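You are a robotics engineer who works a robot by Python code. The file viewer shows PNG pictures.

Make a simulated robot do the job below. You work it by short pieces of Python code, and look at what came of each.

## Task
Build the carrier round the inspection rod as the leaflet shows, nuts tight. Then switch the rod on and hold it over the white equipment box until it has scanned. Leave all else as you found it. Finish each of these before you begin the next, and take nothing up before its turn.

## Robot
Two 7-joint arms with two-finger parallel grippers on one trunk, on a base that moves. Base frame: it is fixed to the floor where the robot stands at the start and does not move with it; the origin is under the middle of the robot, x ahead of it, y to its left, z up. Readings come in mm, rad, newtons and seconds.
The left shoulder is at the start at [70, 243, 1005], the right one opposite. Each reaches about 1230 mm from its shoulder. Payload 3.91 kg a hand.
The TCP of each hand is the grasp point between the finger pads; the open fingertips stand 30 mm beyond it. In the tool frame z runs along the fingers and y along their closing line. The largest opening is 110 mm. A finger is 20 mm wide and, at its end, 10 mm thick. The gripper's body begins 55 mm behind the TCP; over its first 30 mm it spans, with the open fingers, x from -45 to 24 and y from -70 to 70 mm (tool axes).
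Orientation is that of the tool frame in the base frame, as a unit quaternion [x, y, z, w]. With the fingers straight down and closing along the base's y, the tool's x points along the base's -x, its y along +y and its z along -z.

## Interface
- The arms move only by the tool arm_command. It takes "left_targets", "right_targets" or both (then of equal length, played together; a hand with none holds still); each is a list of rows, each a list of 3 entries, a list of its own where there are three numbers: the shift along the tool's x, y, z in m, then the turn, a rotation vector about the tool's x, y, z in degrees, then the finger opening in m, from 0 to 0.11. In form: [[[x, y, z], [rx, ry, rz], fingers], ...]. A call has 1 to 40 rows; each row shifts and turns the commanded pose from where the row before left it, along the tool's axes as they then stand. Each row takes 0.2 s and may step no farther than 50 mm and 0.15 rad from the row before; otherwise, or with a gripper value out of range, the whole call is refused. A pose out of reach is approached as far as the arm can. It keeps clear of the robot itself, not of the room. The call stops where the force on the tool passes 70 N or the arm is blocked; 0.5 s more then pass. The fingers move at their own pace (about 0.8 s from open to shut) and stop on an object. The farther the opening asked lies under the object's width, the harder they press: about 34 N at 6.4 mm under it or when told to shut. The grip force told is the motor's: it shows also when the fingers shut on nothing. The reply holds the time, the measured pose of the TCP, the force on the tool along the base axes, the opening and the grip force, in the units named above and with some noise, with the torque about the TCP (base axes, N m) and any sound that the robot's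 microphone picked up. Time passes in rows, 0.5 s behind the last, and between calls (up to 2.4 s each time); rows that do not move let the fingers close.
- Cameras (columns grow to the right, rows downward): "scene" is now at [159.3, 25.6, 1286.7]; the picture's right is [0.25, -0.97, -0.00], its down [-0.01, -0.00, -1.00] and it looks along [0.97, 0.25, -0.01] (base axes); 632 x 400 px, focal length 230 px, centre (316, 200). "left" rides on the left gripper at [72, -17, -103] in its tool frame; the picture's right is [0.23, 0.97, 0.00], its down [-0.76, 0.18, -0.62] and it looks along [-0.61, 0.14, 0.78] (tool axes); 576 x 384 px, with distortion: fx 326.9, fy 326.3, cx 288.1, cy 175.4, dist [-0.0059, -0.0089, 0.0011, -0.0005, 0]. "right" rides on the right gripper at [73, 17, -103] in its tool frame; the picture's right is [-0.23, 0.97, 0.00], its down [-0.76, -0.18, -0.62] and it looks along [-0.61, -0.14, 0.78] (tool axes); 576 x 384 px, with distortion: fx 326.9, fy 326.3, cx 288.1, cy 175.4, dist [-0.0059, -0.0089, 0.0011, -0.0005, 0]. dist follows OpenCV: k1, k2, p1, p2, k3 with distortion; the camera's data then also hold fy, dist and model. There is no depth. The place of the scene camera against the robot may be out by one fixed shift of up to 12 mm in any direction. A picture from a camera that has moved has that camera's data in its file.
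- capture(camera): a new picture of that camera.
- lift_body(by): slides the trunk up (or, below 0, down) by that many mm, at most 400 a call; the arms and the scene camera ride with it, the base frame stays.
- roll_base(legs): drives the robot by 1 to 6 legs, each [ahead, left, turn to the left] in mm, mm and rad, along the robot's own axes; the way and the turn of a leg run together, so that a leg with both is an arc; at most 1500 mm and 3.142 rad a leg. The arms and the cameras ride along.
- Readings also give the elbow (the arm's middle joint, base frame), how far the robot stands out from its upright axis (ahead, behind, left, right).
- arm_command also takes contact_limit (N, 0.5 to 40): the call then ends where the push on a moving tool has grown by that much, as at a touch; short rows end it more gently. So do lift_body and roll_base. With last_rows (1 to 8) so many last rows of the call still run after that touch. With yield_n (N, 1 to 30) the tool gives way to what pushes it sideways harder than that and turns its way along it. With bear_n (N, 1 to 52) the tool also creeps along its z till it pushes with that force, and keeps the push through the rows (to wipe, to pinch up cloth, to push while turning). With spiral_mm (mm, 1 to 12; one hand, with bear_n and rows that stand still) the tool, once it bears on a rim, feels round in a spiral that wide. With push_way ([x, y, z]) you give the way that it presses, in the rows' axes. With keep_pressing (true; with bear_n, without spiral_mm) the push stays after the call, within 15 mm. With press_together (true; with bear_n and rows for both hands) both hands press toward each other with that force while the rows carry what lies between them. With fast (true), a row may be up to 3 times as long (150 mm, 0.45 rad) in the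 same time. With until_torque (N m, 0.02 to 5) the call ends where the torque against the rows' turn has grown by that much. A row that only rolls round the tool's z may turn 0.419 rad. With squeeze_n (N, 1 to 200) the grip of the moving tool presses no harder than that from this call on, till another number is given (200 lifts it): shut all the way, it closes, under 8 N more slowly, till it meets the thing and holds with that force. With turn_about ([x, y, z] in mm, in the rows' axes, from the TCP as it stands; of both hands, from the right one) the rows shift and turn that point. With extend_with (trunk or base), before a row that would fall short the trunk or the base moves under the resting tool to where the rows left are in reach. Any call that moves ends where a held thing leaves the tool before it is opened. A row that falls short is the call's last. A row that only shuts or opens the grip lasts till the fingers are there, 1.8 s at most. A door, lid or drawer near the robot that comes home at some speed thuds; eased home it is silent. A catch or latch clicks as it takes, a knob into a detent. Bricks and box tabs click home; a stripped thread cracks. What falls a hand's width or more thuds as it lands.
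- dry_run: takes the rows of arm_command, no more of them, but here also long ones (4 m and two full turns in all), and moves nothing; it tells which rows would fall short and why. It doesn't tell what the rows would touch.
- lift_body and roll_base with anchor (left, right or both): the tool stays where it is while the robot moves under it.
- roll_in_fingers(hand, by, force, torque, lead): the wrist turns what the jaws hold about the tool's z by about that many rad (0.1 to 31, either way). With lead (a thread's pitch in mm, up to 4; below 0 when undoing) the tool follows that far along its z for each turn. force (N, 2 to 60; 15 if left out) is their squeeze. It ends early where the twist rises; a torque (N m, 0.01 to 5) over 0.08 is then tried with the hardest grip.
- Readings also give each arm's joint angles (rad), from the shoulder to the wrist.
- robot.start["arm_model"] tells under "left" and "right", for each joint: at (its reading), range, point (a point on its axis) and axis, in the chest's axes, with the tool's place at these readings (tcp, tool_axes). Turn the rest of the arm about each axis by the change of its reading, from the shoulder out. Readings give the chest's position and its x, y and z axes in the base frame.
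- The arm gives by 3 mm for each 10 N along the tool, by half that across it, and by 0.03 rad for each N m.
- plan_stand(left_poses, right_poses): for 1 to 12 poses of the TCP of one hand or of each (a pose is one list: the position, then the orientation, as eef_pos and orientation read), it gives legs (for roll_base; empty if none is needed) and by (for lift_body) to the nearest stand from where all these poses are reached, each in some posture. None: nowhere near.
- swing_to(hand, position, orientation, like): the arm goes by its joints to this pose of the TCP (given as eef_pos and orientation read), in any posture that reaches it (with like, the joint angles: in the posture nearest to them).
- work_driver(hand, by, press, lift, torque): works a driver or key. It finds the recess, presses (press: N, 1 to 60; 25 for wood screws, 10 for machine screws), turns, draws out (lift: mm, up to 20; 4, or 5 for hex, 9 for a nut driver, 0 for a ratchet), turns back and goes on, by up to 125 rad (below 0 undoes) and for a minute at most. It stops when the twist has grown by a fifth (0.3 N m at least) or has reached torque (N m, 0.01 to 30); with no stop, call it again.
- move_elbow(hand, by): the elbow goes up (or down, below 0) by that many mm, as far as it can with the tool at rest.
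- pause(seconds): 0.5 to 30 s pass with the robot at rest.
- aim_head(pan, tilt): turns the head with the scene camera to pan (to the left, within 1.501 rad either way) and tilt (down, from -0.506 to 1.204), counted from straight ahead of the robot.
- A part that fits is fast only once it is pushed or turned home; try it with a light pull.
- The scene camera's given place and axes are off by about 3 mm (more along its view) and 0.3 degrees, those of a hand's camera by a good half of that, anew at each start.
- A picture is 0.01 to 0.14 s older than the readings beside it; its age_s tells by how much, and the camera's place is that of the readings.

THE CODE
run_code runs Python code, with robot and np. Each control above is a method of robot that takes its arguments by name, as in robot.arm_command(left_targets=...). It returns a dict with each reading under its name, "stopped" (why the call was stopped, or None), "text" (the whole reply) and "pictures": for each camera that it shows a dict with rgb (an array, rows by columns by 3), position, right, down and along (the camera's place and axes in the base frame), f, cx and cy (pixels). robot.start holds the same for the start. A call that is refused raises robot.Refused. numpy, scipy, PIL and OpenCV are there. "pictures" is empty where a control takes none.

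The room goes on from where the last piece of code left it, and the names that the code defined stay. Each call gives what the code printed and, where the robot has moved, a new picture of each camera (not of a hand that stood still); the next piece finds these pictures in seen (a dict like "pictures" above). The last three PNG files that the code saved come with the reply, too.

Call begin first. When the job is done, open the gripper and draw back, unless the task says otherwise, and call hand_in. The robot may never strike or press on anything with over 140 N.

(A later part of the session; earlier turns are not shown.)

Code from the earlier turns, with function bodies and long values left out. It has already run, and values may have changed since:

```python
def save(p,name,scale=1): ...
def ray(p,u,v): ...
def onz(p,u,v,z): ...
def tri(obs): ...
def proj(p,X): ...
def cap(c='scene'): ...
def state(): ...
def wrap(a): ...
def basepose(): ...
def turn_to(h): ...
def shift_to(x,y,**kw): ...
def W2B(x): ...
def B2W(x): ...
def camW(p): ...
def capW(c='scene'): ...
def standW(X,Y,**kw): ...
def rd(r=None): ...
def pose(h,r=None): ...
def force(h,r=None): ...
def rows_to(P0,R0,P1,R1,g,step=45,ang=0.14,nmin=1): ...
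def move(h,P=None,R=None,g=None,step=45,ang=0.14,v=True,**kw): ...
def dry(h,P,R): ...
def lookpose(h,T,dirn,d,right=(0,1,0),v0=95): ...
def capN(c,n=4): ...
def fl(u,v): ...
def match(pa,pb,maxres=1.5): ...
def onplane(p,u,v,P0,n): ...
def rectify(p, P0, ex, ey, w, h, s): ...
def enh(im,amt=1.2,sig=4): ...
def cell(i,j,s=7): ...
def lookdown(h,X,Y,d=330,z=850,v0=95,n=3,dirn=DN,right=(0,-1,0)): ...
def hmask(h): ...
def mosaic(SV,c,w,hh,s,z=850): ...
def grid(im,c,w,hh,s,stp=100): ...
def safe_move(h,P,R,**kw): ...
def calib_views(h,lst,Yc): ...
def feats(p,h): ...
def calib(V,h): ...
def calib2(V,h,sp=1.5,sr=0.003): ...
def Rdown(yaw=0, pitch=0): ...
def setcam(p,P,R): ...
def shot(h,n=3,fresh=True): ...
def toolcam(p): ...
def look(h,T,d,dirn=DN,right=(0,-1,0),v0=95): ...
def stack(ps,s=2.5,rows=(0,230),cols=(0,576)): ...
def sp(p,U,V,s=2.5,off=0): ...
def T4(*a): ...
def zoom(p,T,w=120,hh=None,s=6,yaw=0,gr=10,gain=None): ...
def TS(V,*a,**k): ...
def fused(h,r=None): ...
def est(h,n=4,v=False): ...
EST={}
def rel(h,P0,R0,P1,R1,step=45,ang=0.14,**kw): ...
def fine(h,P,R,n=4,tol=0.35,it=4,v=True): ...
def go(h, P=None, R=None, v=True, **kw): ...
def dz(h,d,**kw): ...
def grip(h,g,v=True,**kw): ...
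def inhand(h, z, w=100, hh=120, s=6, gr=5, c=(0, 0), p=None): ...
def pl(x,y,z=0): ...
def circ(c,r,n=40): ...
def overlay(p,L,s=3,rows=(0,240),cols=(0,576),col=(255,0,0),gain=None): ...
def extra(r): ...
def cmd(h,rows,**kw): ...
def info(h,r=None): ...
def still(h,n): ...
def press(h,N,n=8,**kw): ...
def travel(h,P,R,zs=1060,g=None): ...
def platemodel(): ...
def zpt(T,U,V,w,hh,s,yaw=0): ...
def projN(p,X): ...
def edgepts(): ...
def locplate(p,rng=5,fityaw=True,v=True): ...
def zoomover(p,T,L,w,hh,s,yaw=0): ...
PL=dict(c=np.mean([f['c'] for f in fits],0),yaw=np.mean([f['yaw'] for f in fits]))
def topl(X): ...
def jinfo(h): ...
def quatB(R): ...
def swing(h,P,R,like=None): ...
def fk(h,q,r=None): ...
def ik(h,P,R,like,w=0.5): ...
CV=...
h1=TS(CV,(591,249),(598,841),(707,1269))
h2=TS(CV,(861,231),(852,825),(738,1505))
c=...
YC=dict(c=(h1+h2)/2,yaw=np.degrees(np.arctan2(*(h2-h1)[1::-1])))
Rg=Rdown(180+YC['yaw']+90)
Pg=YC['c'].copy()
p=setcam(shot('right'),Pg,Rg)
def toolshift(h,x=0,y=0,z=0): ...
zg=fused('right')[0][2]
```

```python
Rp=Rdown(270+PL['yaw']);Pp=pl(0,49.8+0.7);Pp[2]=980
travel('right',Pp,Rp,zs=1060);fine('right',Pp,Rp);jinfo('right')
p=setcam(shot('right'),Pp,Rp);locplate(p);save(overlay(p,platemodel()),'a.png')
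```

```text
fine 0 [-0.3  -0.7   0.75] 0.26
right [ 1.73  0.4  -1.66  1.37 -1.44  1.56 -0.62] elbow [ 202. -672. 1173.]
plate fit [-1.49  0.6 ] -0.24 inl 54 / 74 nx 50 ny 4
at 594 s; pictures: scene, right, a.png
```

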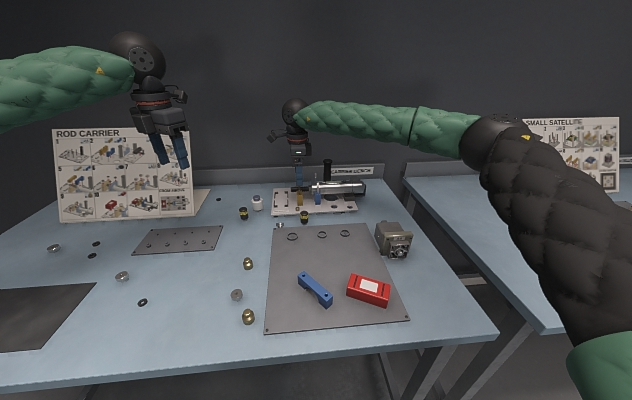

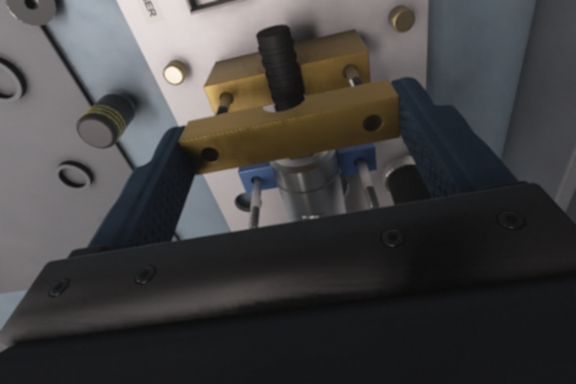

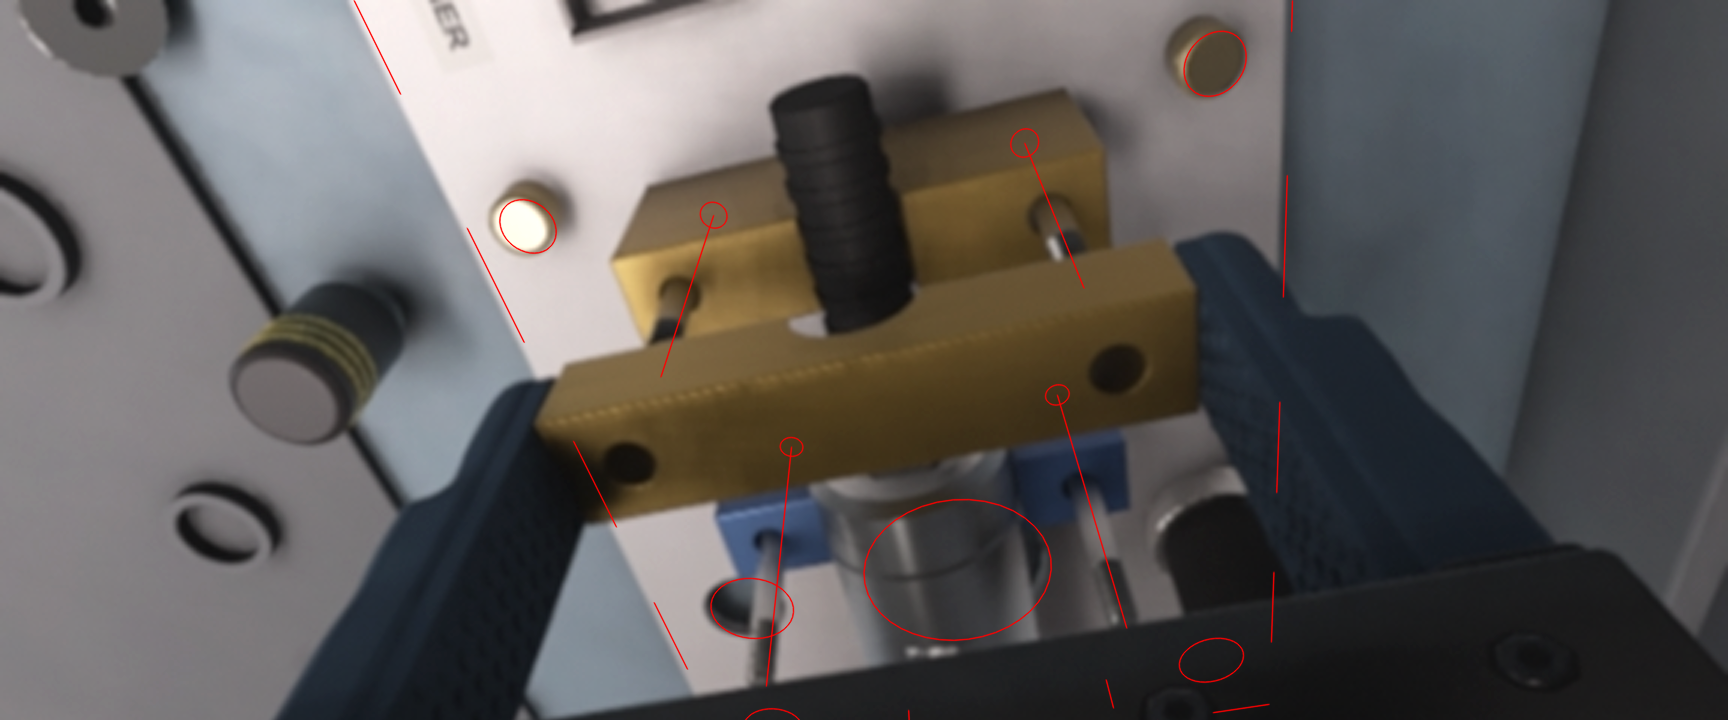

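```python
go('right',EST['right'][0]+[-1.2,0,0],v=False)
r=dz('right',-46,step=3,contact_limit=5)
p=shot('right');save(overlay(p,[]),'a.png')
```

```text
>> stopped in row 15 (right hand): the force on the tool changed by as much as was asked; the commanded pose now lies on the row's line, as far along as the tool got
right P [ 532.2 -281.4  939.4] z [ 0.004 -0.    -1.   ] yaw -89.4 F [-0.2  2.5 -0.9] T [0.03 0.05 0.05] gap 92.8 gf 34.1 STOP
at 599 s; pictures: scene, right, a.png
```

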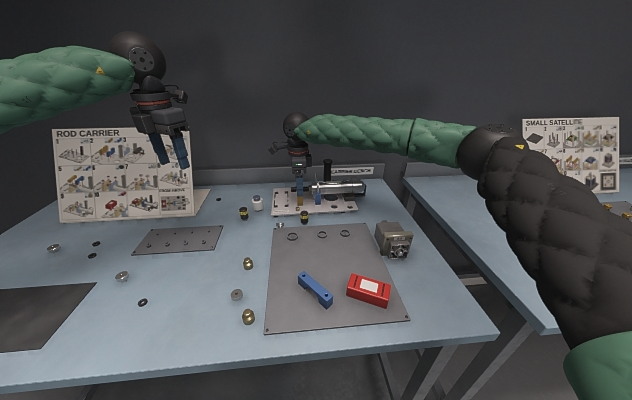

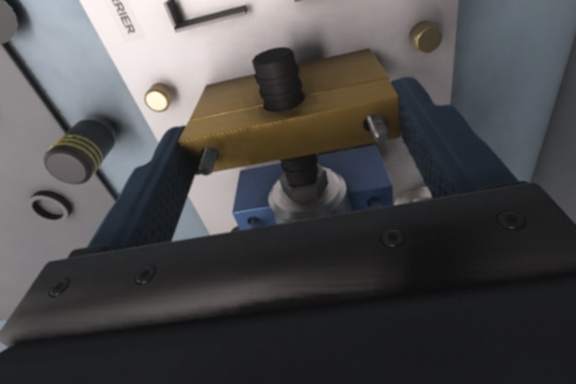

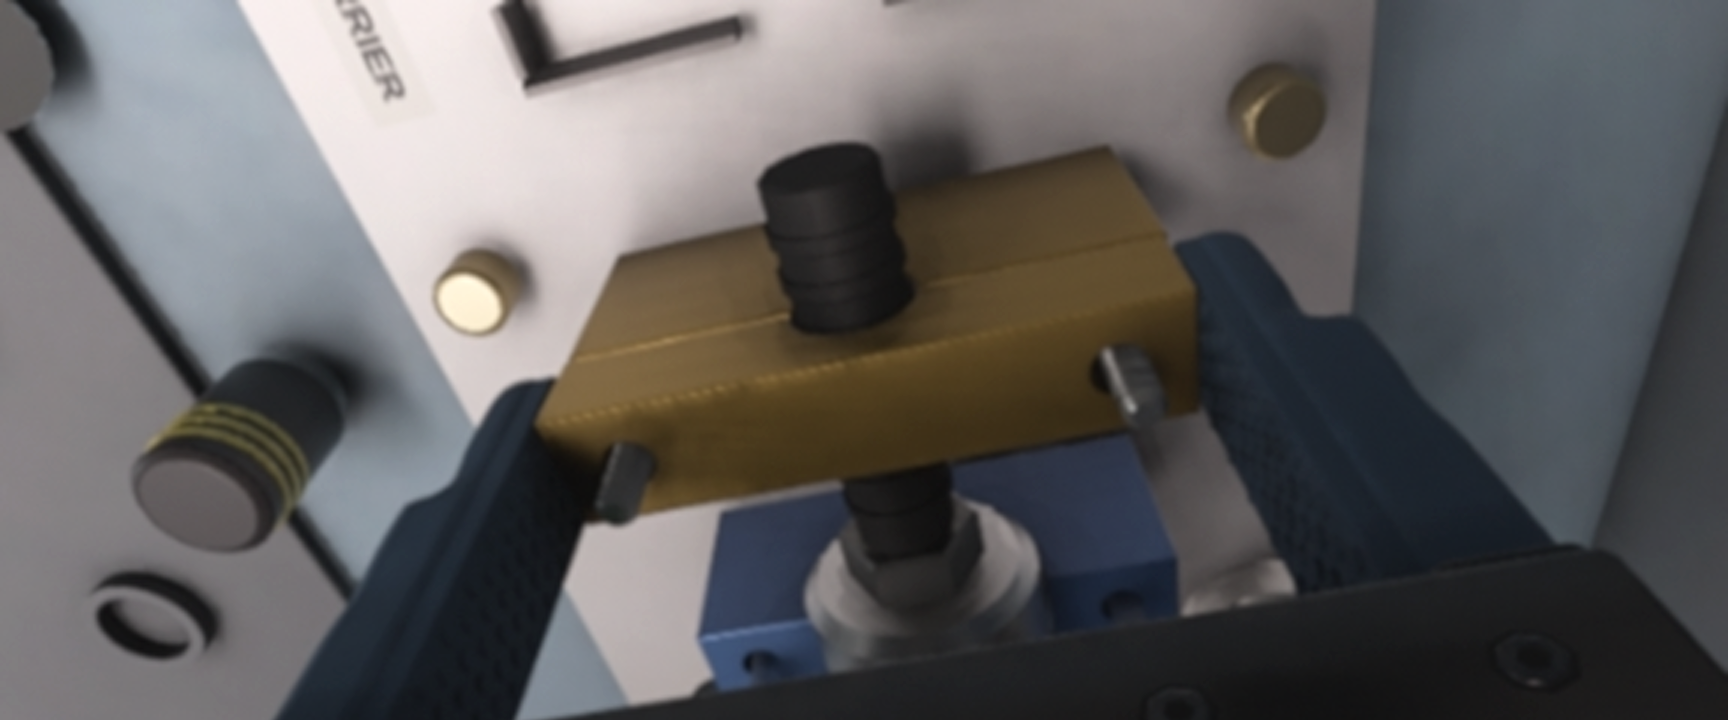

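```python
go('right',EST['right'][0]+[0.3,0.5,0],v=False)
press('right',10);grip('right',0.106);dz('right',100,step=20)
travel('right',[200,-300,1060],Rdown(180),g=0.11)
CV=[look('right',[135,-298,880],230,[-0.1,0,-1]),look('right',[135,-298,880],240,[-0.5,0,-0.9]),look('right',[135,-298,880],240,[-0.2,0.4,-0.9],right=[0.7,-0.7,0])]
save(stack(CV),'a.png');jinfo('right')
```

```text
right P [ 532.4 -281.3  939. ] z [-0.002  0.    -1.   ] yaw -89.4 F [ 0.7 -0.6  9.8] T [-0.12  0.29  0.04] gap 92.8 gf 33.8 
right P [ 533.4 -280.6  938.5] z [-0.002  0.    -1.   ] yaw -89.4 F [ 0.7 -0.2 -0.1] T [ 0.01  0.02 -0.01] gap 106.2 gf 0.1 
right P [ 533.4 -280.3 1034.3] z [ 0.006 -0.002 -1.   ] yaw -89.4 F [-0.  -0.2 -0.4] T [ 0.03  0.01 -0.02] gap 106.2 gf 0.0 
right [ 1.65  1.12 -1.57  2.48 -1.46  0.86  0.39] elbow [ -36. -964. 1117.]
at 615 s; pictures: scene, right, a.png
```

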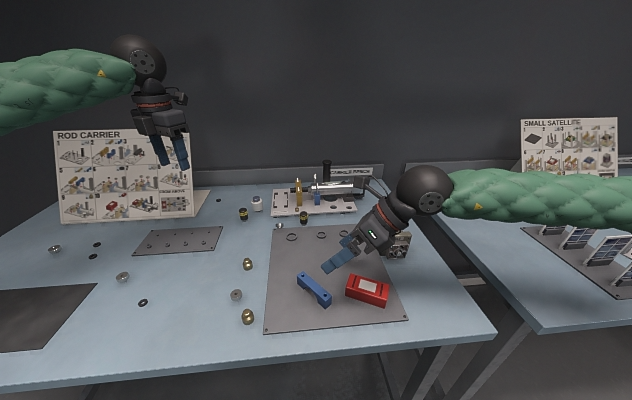

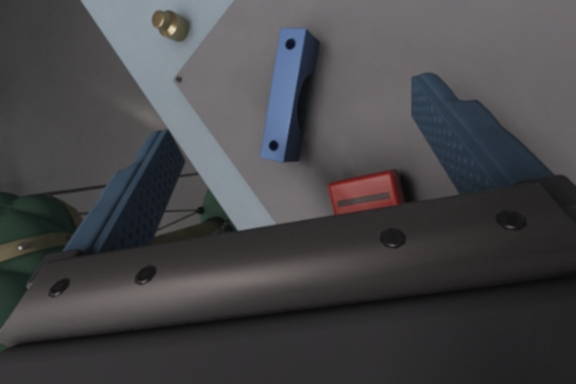

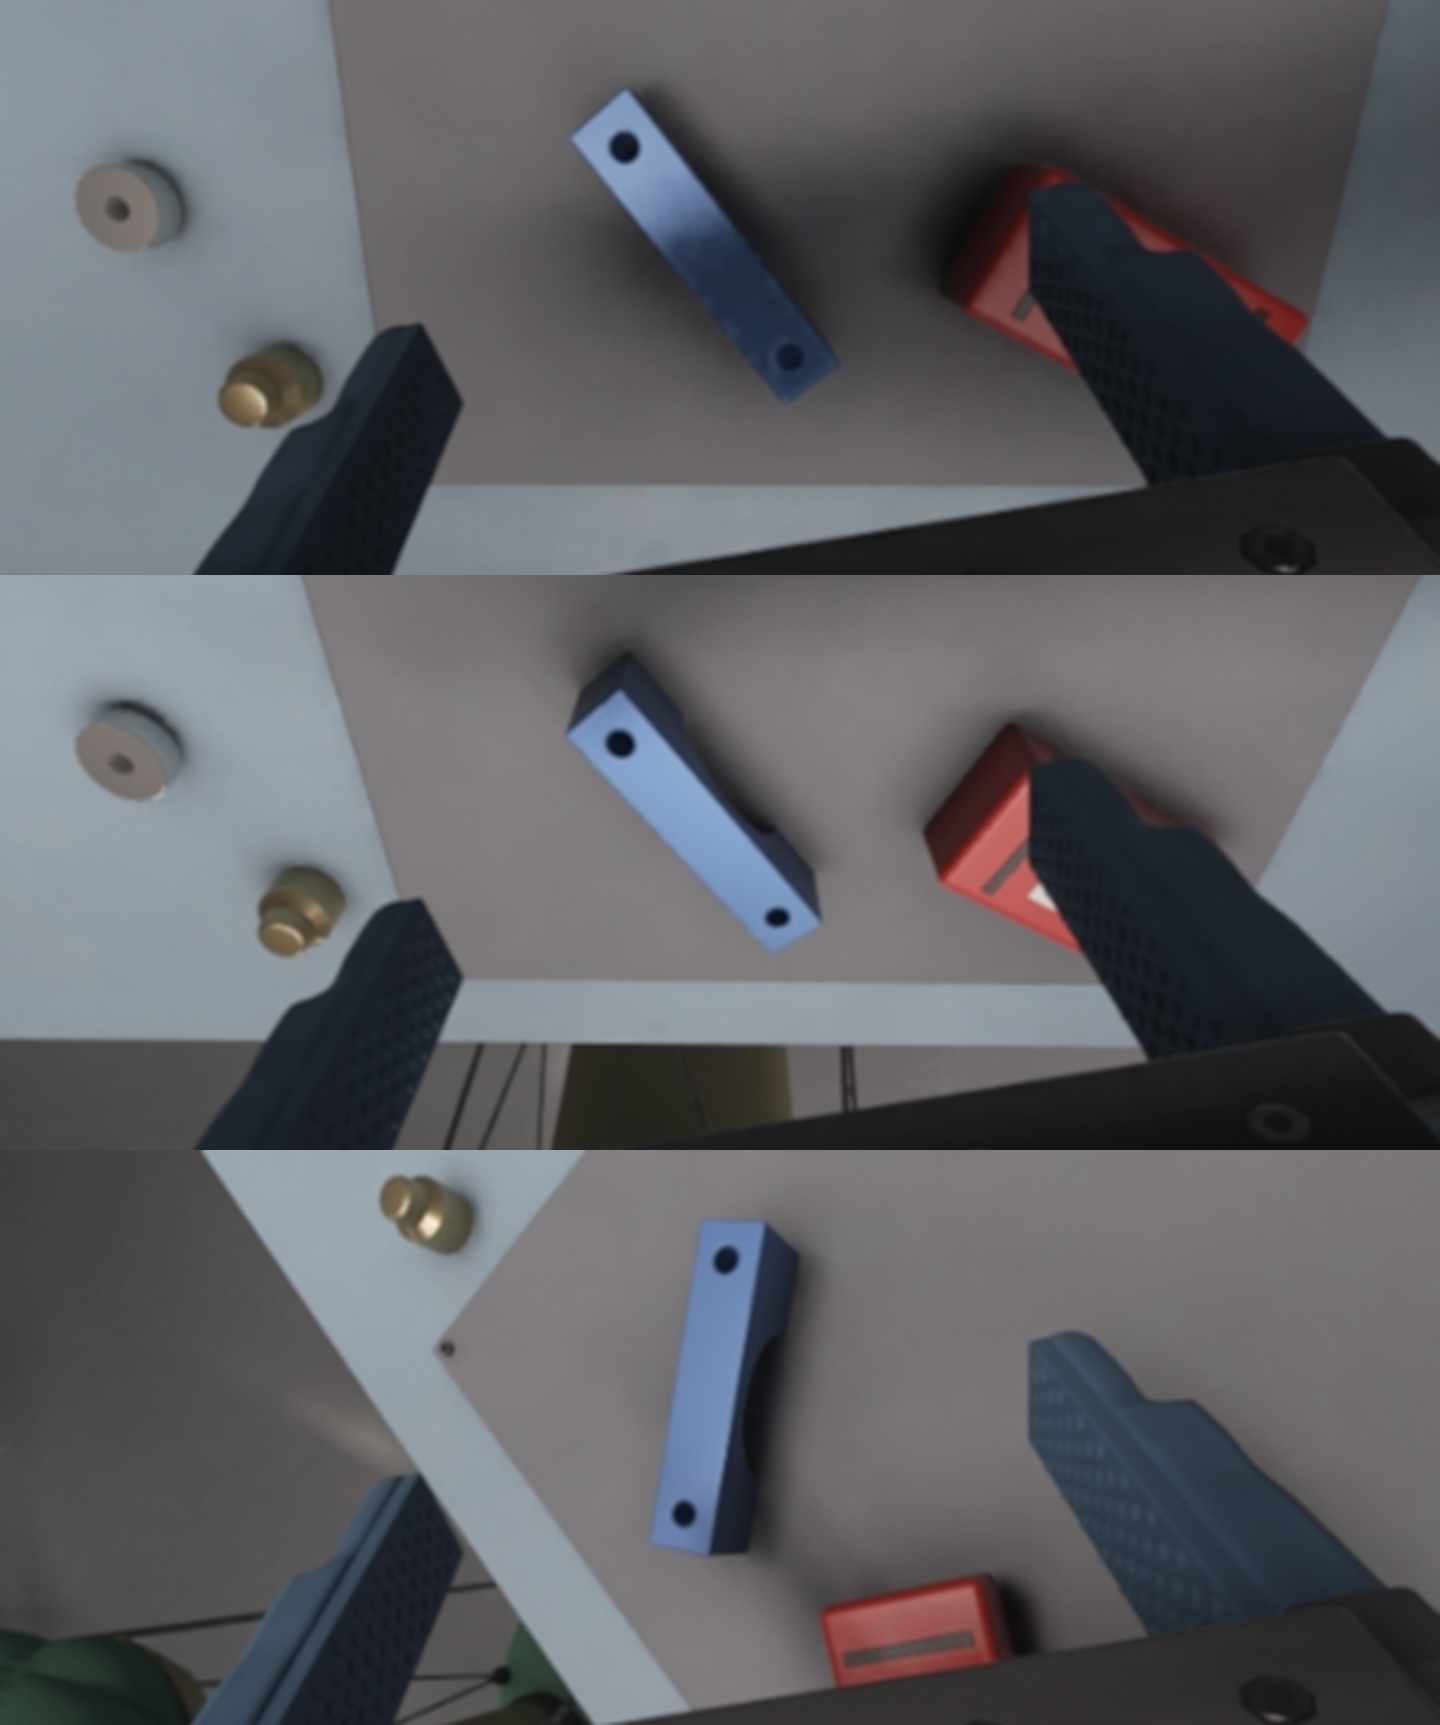

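```python
h1=TS(CV,(624,147),(620,744),(726,1259));h2=TS(CV,(790,357),(777,917),(684,1513));print(np.linalg.norm(h1-h2))
print('weight2');TS(CV,(243,404),(281,938),(396,1196));print('nut');TS(CV,(118,209),(122,764))
BC=dict(c=(h1+h2)/2,yaw=np.degrees(np.arctan2(*(h2-h1)[1::-1])));print(BC)
Rg=Rdown(180+BC['yaw']+90);Pg=BC['c'].copy();Pg[2]=945
EST['right']=fused('right');go('right',[150,-300,1050],Rdown(170))
travel('right',Pg,Rg,zs=1020,g=0.108);fine('right',Pg,Rg);jinfo('right')
p=setcam(shot('right'),Pg,Rg)
save(zoom(p,BC['c'],180,100,7,BC['yaw']+90,gr=5),'a.png')
```

```text
[ 159.4 -273.7  886.6] [0.2, 0.2, 0.2]
[ 103.9 -317.5  886.4] [0.2, 0.2, 0.2]
70.65083143148534
weight2
[  88.6 -156.4  877.4] [0.6, 0.2, 0.4]
nut
[ 143.5 -123.8  864.3] [0.2, 0.2]
{'c': array([ 131.634, -295.612,  886.506]), 'yaw': np.float64(-141.75720292234112)}
right P [ 149.6 -300.2 1048.1] z [ 0.001 -0.002 -1.   ] yaw 170.1 F [-0.6 -1.  -0.7] T [-0.04  0.02  0.04] gap 110.0 gf 0.0 
fine 3 [-0.74  0.12 -0.31] 0.39
right [ 1.96  0.63 -1.86  2.36 -1.4   1.31  2.56] elbow [ 122. -782. 1260.]
at 635 s; pictures: scene, right, a.png
```

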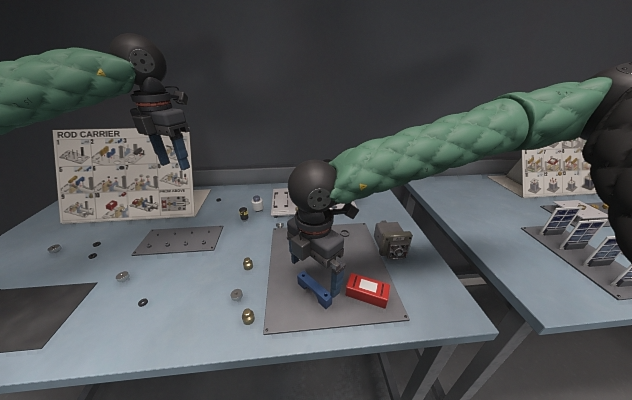

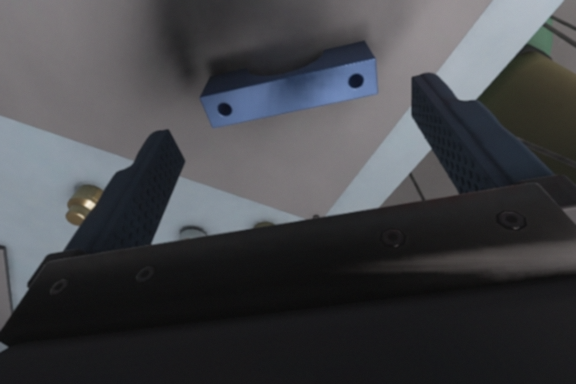

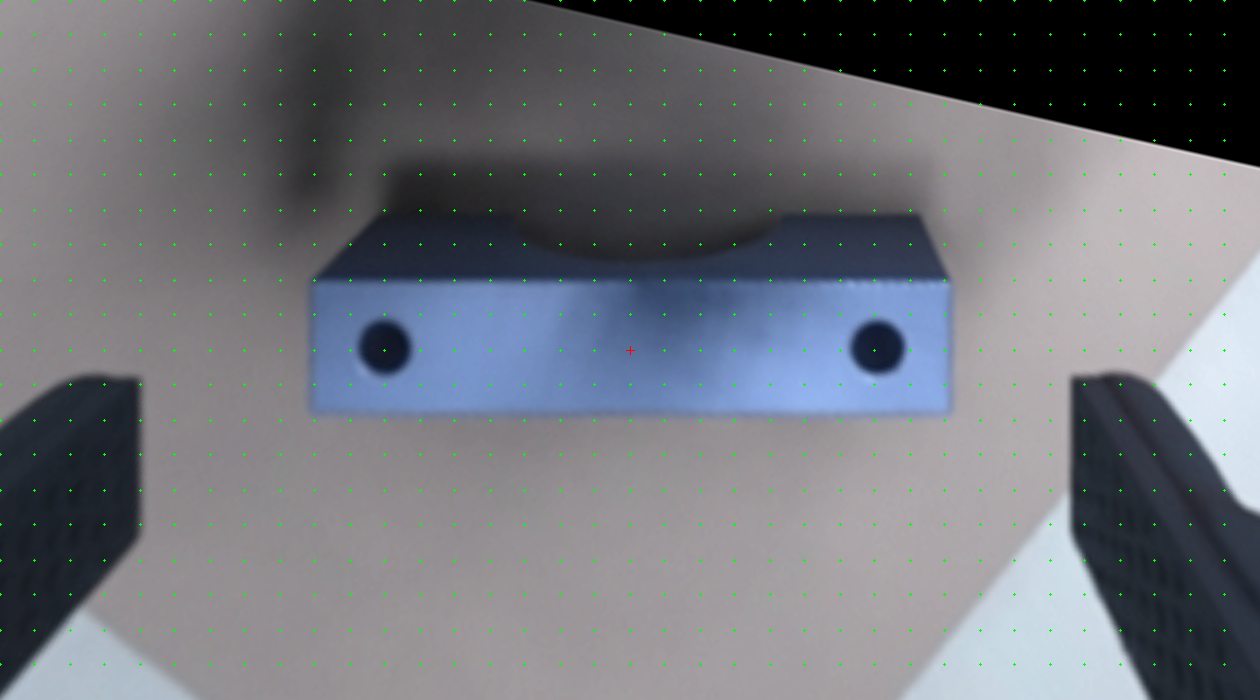

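```python
go('right',toolshift('right',0.3,0.1,51),step=8,contact_limit=8)
grip('right',0.0);zg=fused('right')[0][2];print(zg)
dz('right',60,step=15)
a=inhand('right',zg-886.5,130,60,s=9)
Rp=Rdown(270+PL['yaw']);Pp=pl(-1,-14.9+0.5);Pp[2]=1000
EST['right']=fused('right');go('right',[200,-300,1070],Rdown(200))
travel('right',Pp,Rp,zs=1070);fine('right',Pp,Rp);jinfo('right')
p=setcam(shot('right'),Pp,Rp);locplate(p);save(a,'a.png');save(overlay(p,platemodel()),'b.png')
```

```text
right P [ 130.5 -296.2  893.2] z [ 0.001  0.002 -1.   ] yaw 128.1 F [0.  0.  0.6] T [0.   0.   0.02] gap 110.0 gf 0.1 
right P [ 130.4 -296.3  893. ] z [-0.001  0.002 -1.   ] yaw 128.1 F [-0.8  0.3  0.8] T [ 0.02 -0.05 -0.01] gap 93.1 gf 34.3 
893.6373878581453
right P [ 128.7 -294.9  952.1] z [ 0.  0. -1.] yaw 128.2 F [ 1.7 -0.5 -1.6] T [ 0.01 -0.02 -0.02] gap 93.1 gf 34.3 
right P [ 199.3 -299.9 1069.5] z [ 0.003 -0.003 -1.   ] yaw -160.0 F [ 0.   0.1 -1.1] T [-0.01  0.01  0.01] gap 93.1 gf 33.6 
fine 2 [ 0.14  0.04 -0.56] 0.26
right [ 1.74  0.5  -1.63  1.4  -1.44  1.6  -0.68] elbow [ 184. -718. 1173.]
plate fit [-0.23  0.71] -0.44 inl 64 / 78 nx 41 ny 23
at 657 s; pictures: scene, right, a.png, b.png
```

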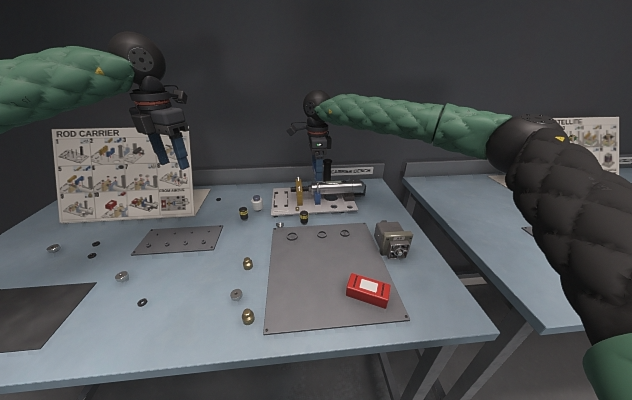

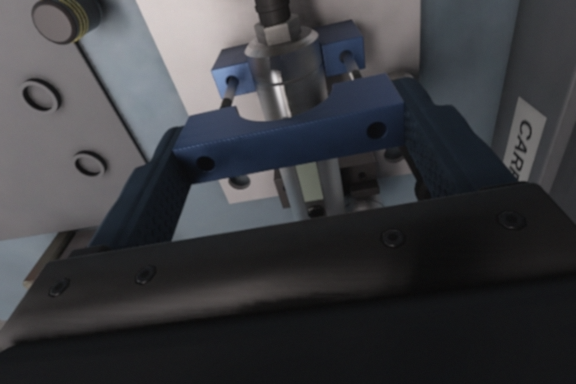

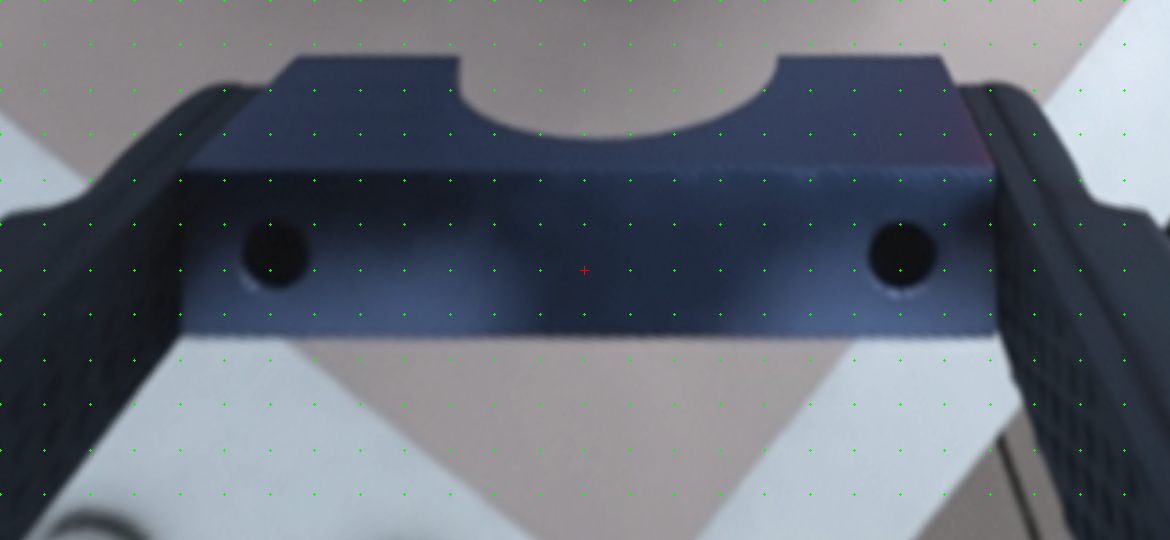

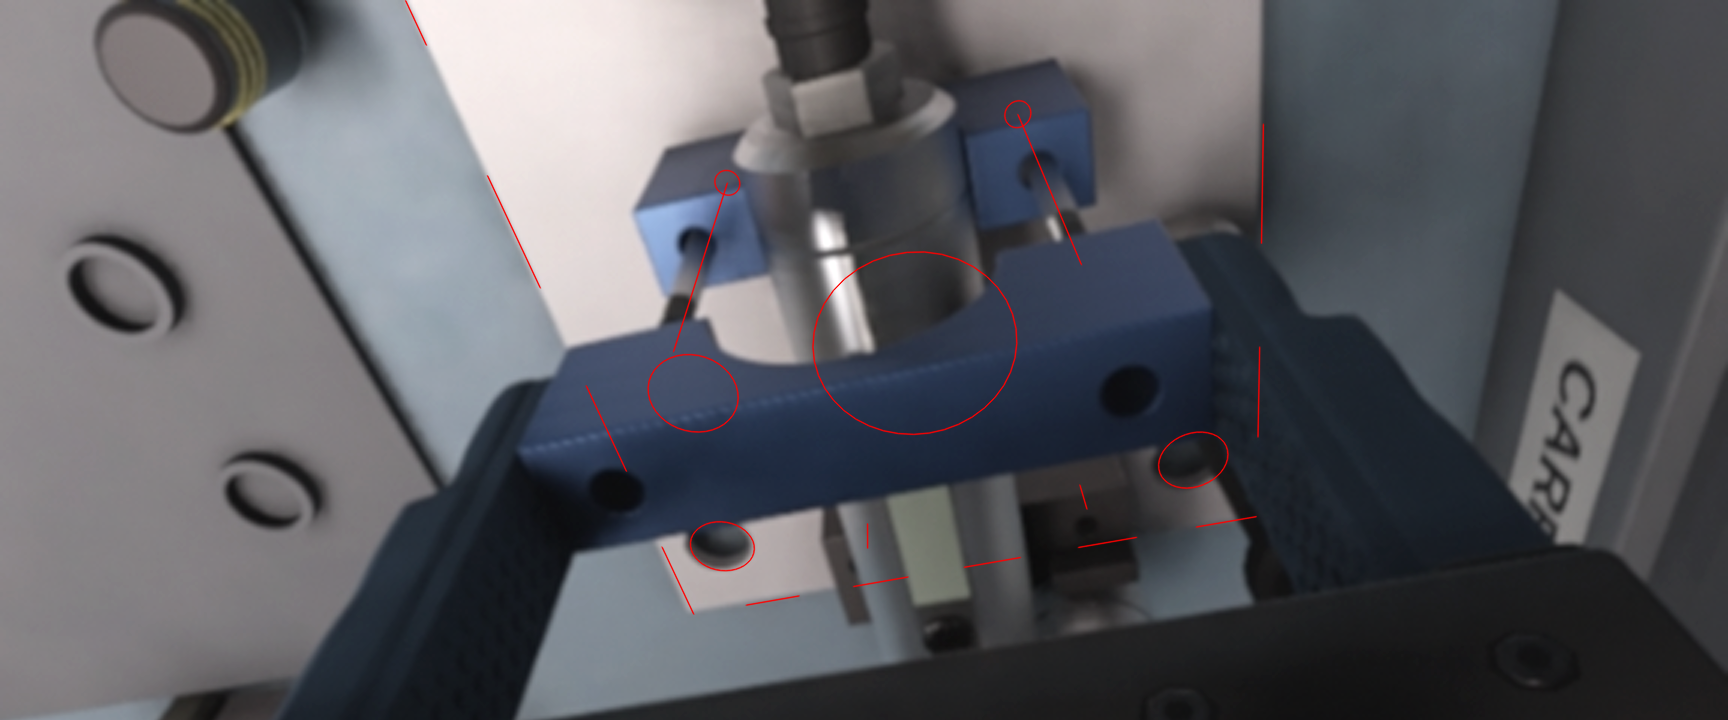

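```python
a=onz(*sp(p,696,244,3),905.8);b=onz(*sp(p,1039,173,3),905.8);print(topl(a),topl(b),np.linalg.norm(a-b))
c=(a+b)/2;t=c-Rp@np.array([0.6,0.1,0]);t[2]=Pp[2];print(t-Pp)
go('right',t,v=False)
r=dz('right',-62,step=3,contact_limit=5)
p=shot('right');save(overlay(p,[]),'a.png')
```

```text
[-36.5 -12.9  41.8] [ 34.5 -14.3  41.8] 71.07231500641733
[-0.1    0.175  0.   ]
   >> stopped in row 21 (right hand): the force on the tool changed by as much as was asked; the commanded pose now lies on the row's line, as far along as the tool got
right P [ 533.4 -346.7  943.8] z [-0.004  0.006 -1.   ] yaw -89.3 F [ 0.3  0.5 -1.3] T [ 0.03 -0.   -0.01] gap 93.1 gf 33.9 STOP
at 662 s; pictures: scene, right, a.png
```

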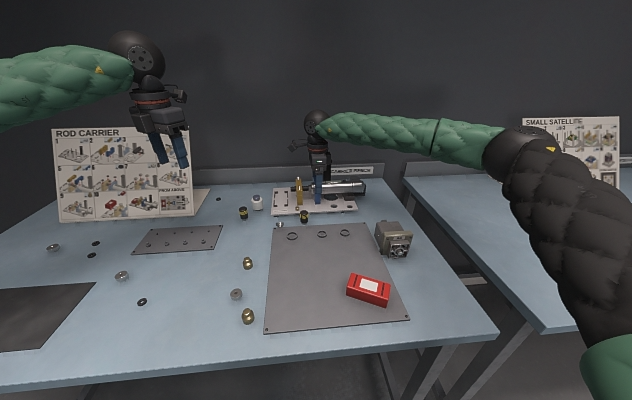

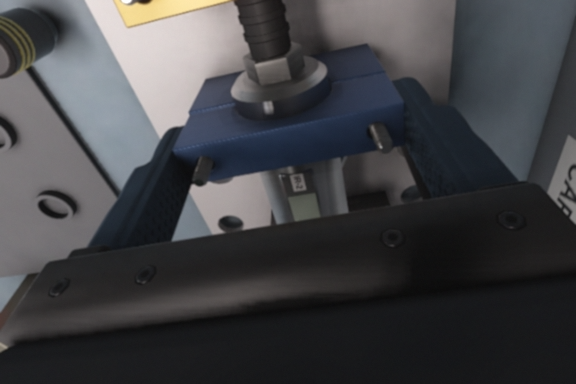

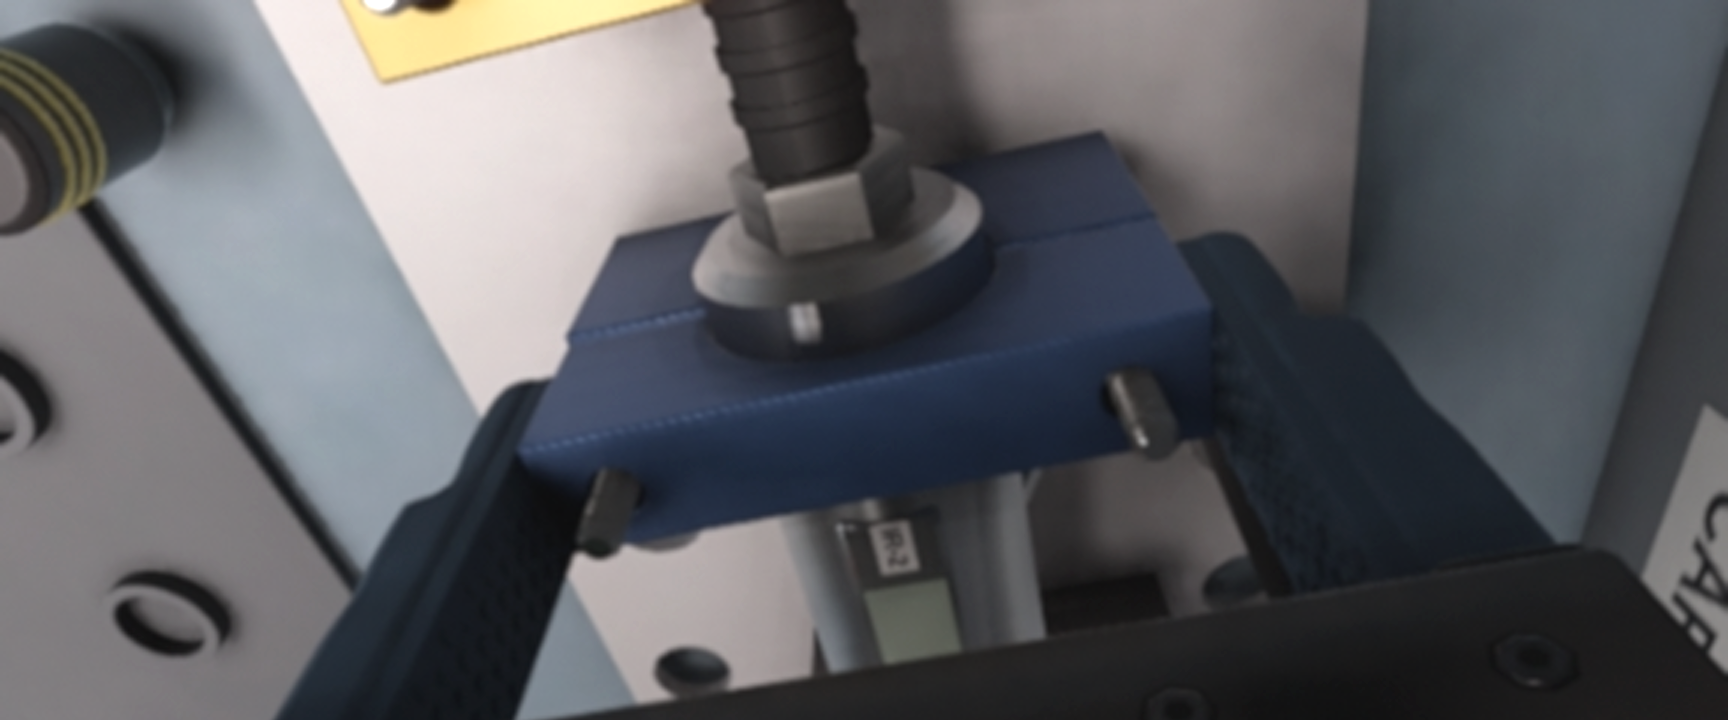

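```python
press('right',10);grip('right',0.106);dz('right',110,step=20)
q=look('right',pl(0,15,60),260);q1=look('right',pl(0,15,60),260,[0.45,0,-0.9])
for x in(q,q1): locplate(x)
save(np.vstack([overlay(q,platemodel()),overlay(q1,platemodel())]),'b.png');SQ=[q,q1]
travel('right',[300,-560,1100],Rdown(180),zs=1100)
Pg=np.array([150.2,82.5,915]);Rg=Rdown(180)
travel('left',Pg,Rg,zs=1050,g=0.036);fine('left',Pg,Rg);jinfo('left')
p=setcam(shot('left'),Pg,Rg);save(zoom(p,[Pg[0],Pg[1],855],70,50,14,0,gr=5),'a.png')
```

```text
right P [ 533.3 -346.6  943.7] z [-0.004  0.004 -1.   ] yaw -89.2 F [-0.3 -0.1  9.5] T [-0.09  0.02  0.01] gap 93.1 gf 34.0 
right P [ 533.7 -346.6  943.3] z [-0.004  0.006 -1.   ] yaw -89.3 F [-0.8  0.2 -1. ] T [ 0.04 -0.01  0.  ] gap 106.1 gf 0.1 
right P [ 532.  -345.2 1048.8] z [-0.004  0.006 -1.   ] yaw -89.3 F [-0.1  0.1 -0.1] T [-0.01  0.01 -0.01] gap 106.1 gf 0.1 
plate fit [-0.18  1.93] -0.06 inl 117 / 169 nx 82 ny 35
plate fit [-0.48  1.77] -0.05 inl 123 / 161 nx 86 ny 38
fine 1 [1.15 0.37 0.52] 0.22
left [ 1.56  1.31 -1.53  2.39 -1.57  1.58  1.08] elbow [-126.  505. 1098.]
at 687 s; pictures: scene, right, left, b.png, a.png
```

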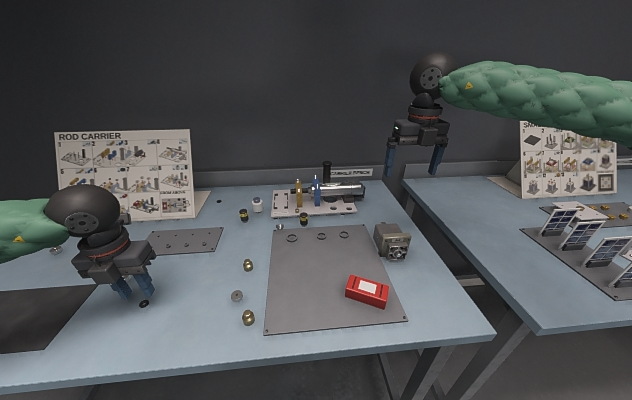

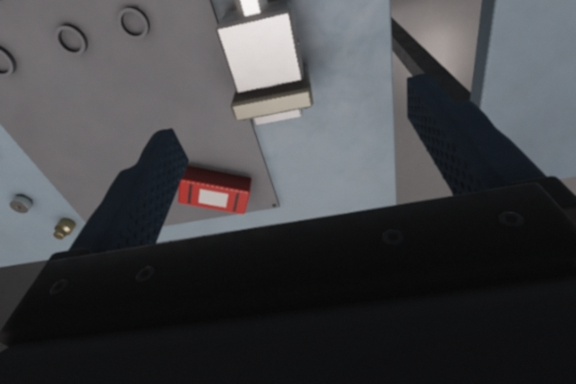

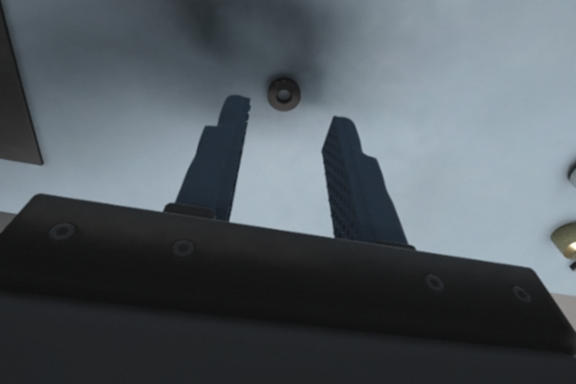

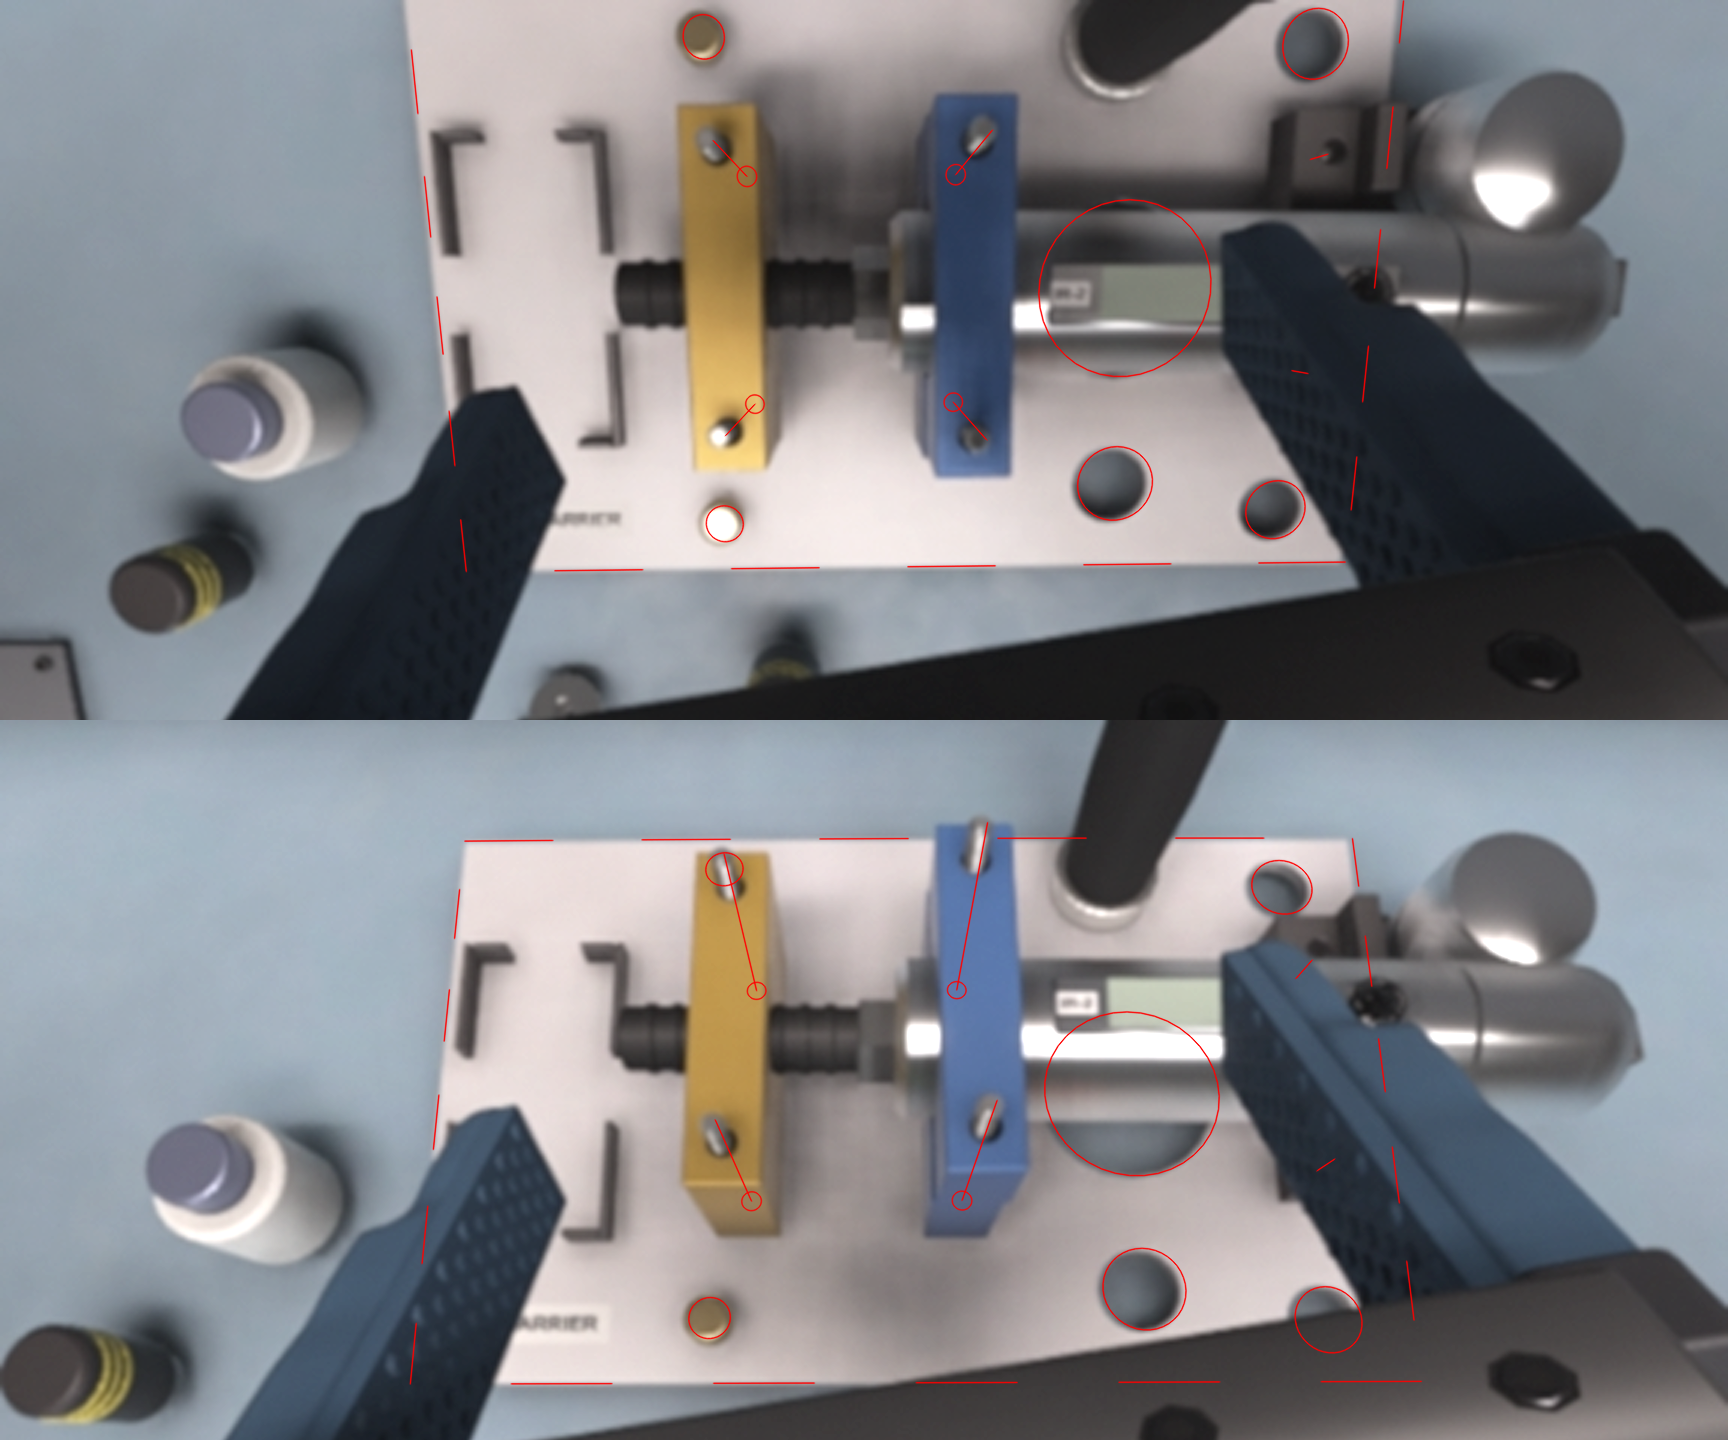

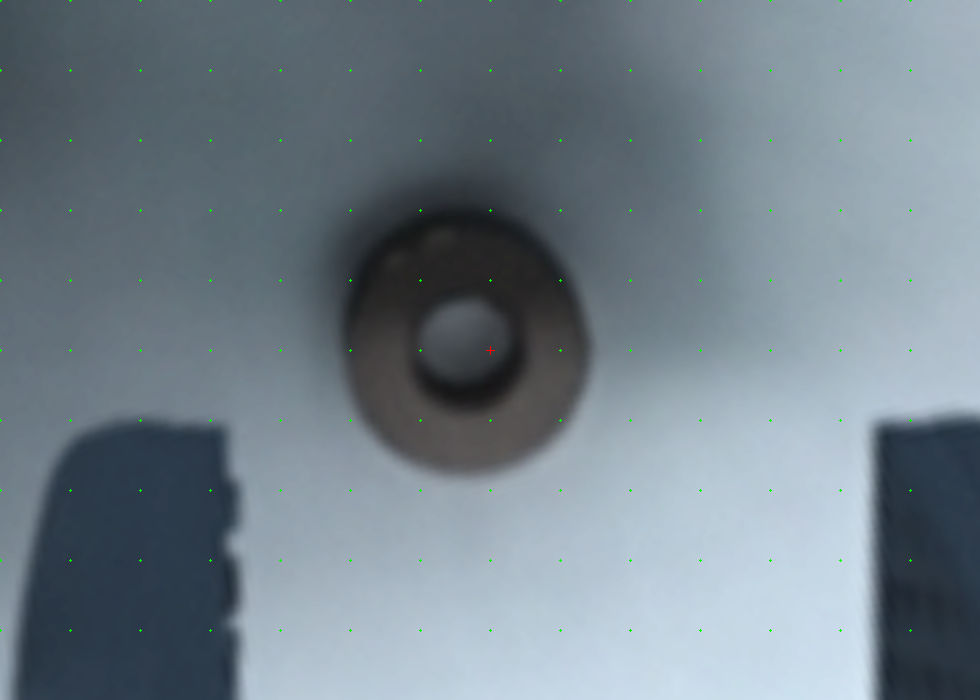

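```python
PL['c']=np.array([533.8,-330.2,864.]);PL['yaw']=0.33
go('left',toolshift('left',-0.2,-1.5,28),step=8,v=False)
r=dz('left',-10,step=1.5,contact_limit=3);zt=EST['left'][0][2];print('touch',zt)
dz('left',0.8)
grip('left',0.0,squeeze_n=15);zg=fused('left')[0][2];print(zg)
dz('left',40,step=10)
save(inhand('left',25.5,50,40,s=20),'a.png')
```

```text
>> stopped in row 7 (left hand): the force on the tool changed by as much as was asked; the commanded pose now lies on the row's line, as far along as the tool got
left P [151.6  84.6 879.7] z [ 0.004  0.001 -1.   ] yaw 180.0 F [0.1 1.6 1.4] T [-0.01  0.    0.01] gap 36.3 gf 0.1 STOP
touch 879.623732656633
left P [150.8  84.3 880.3] z [ 0.004  0.001 -1.   ] yaw 180.0 F [-0.2 -0.4 -0.2] T [0.01 0.04 0.03] gap 36.3 gf 0.1 
left P [152.7  83.8 881.2] z [ 0.003 -0.003 -1.   ] yaw 180.0 F [-0.2  0.  -0.6] T [-0.04 -0.01 -0.02] gap 17.1 gf 12.7 
881.199284383372
left P [152.2  83.4 919.5] z [ 0.003 -0.003 -1.   ] yaw -179.9 F [-0.5 -0.1 -1.2] T [0.01 0.01 0.02] gap 17.1 gf 13.1
at 694 s; pictures: scene, left, a.png
```

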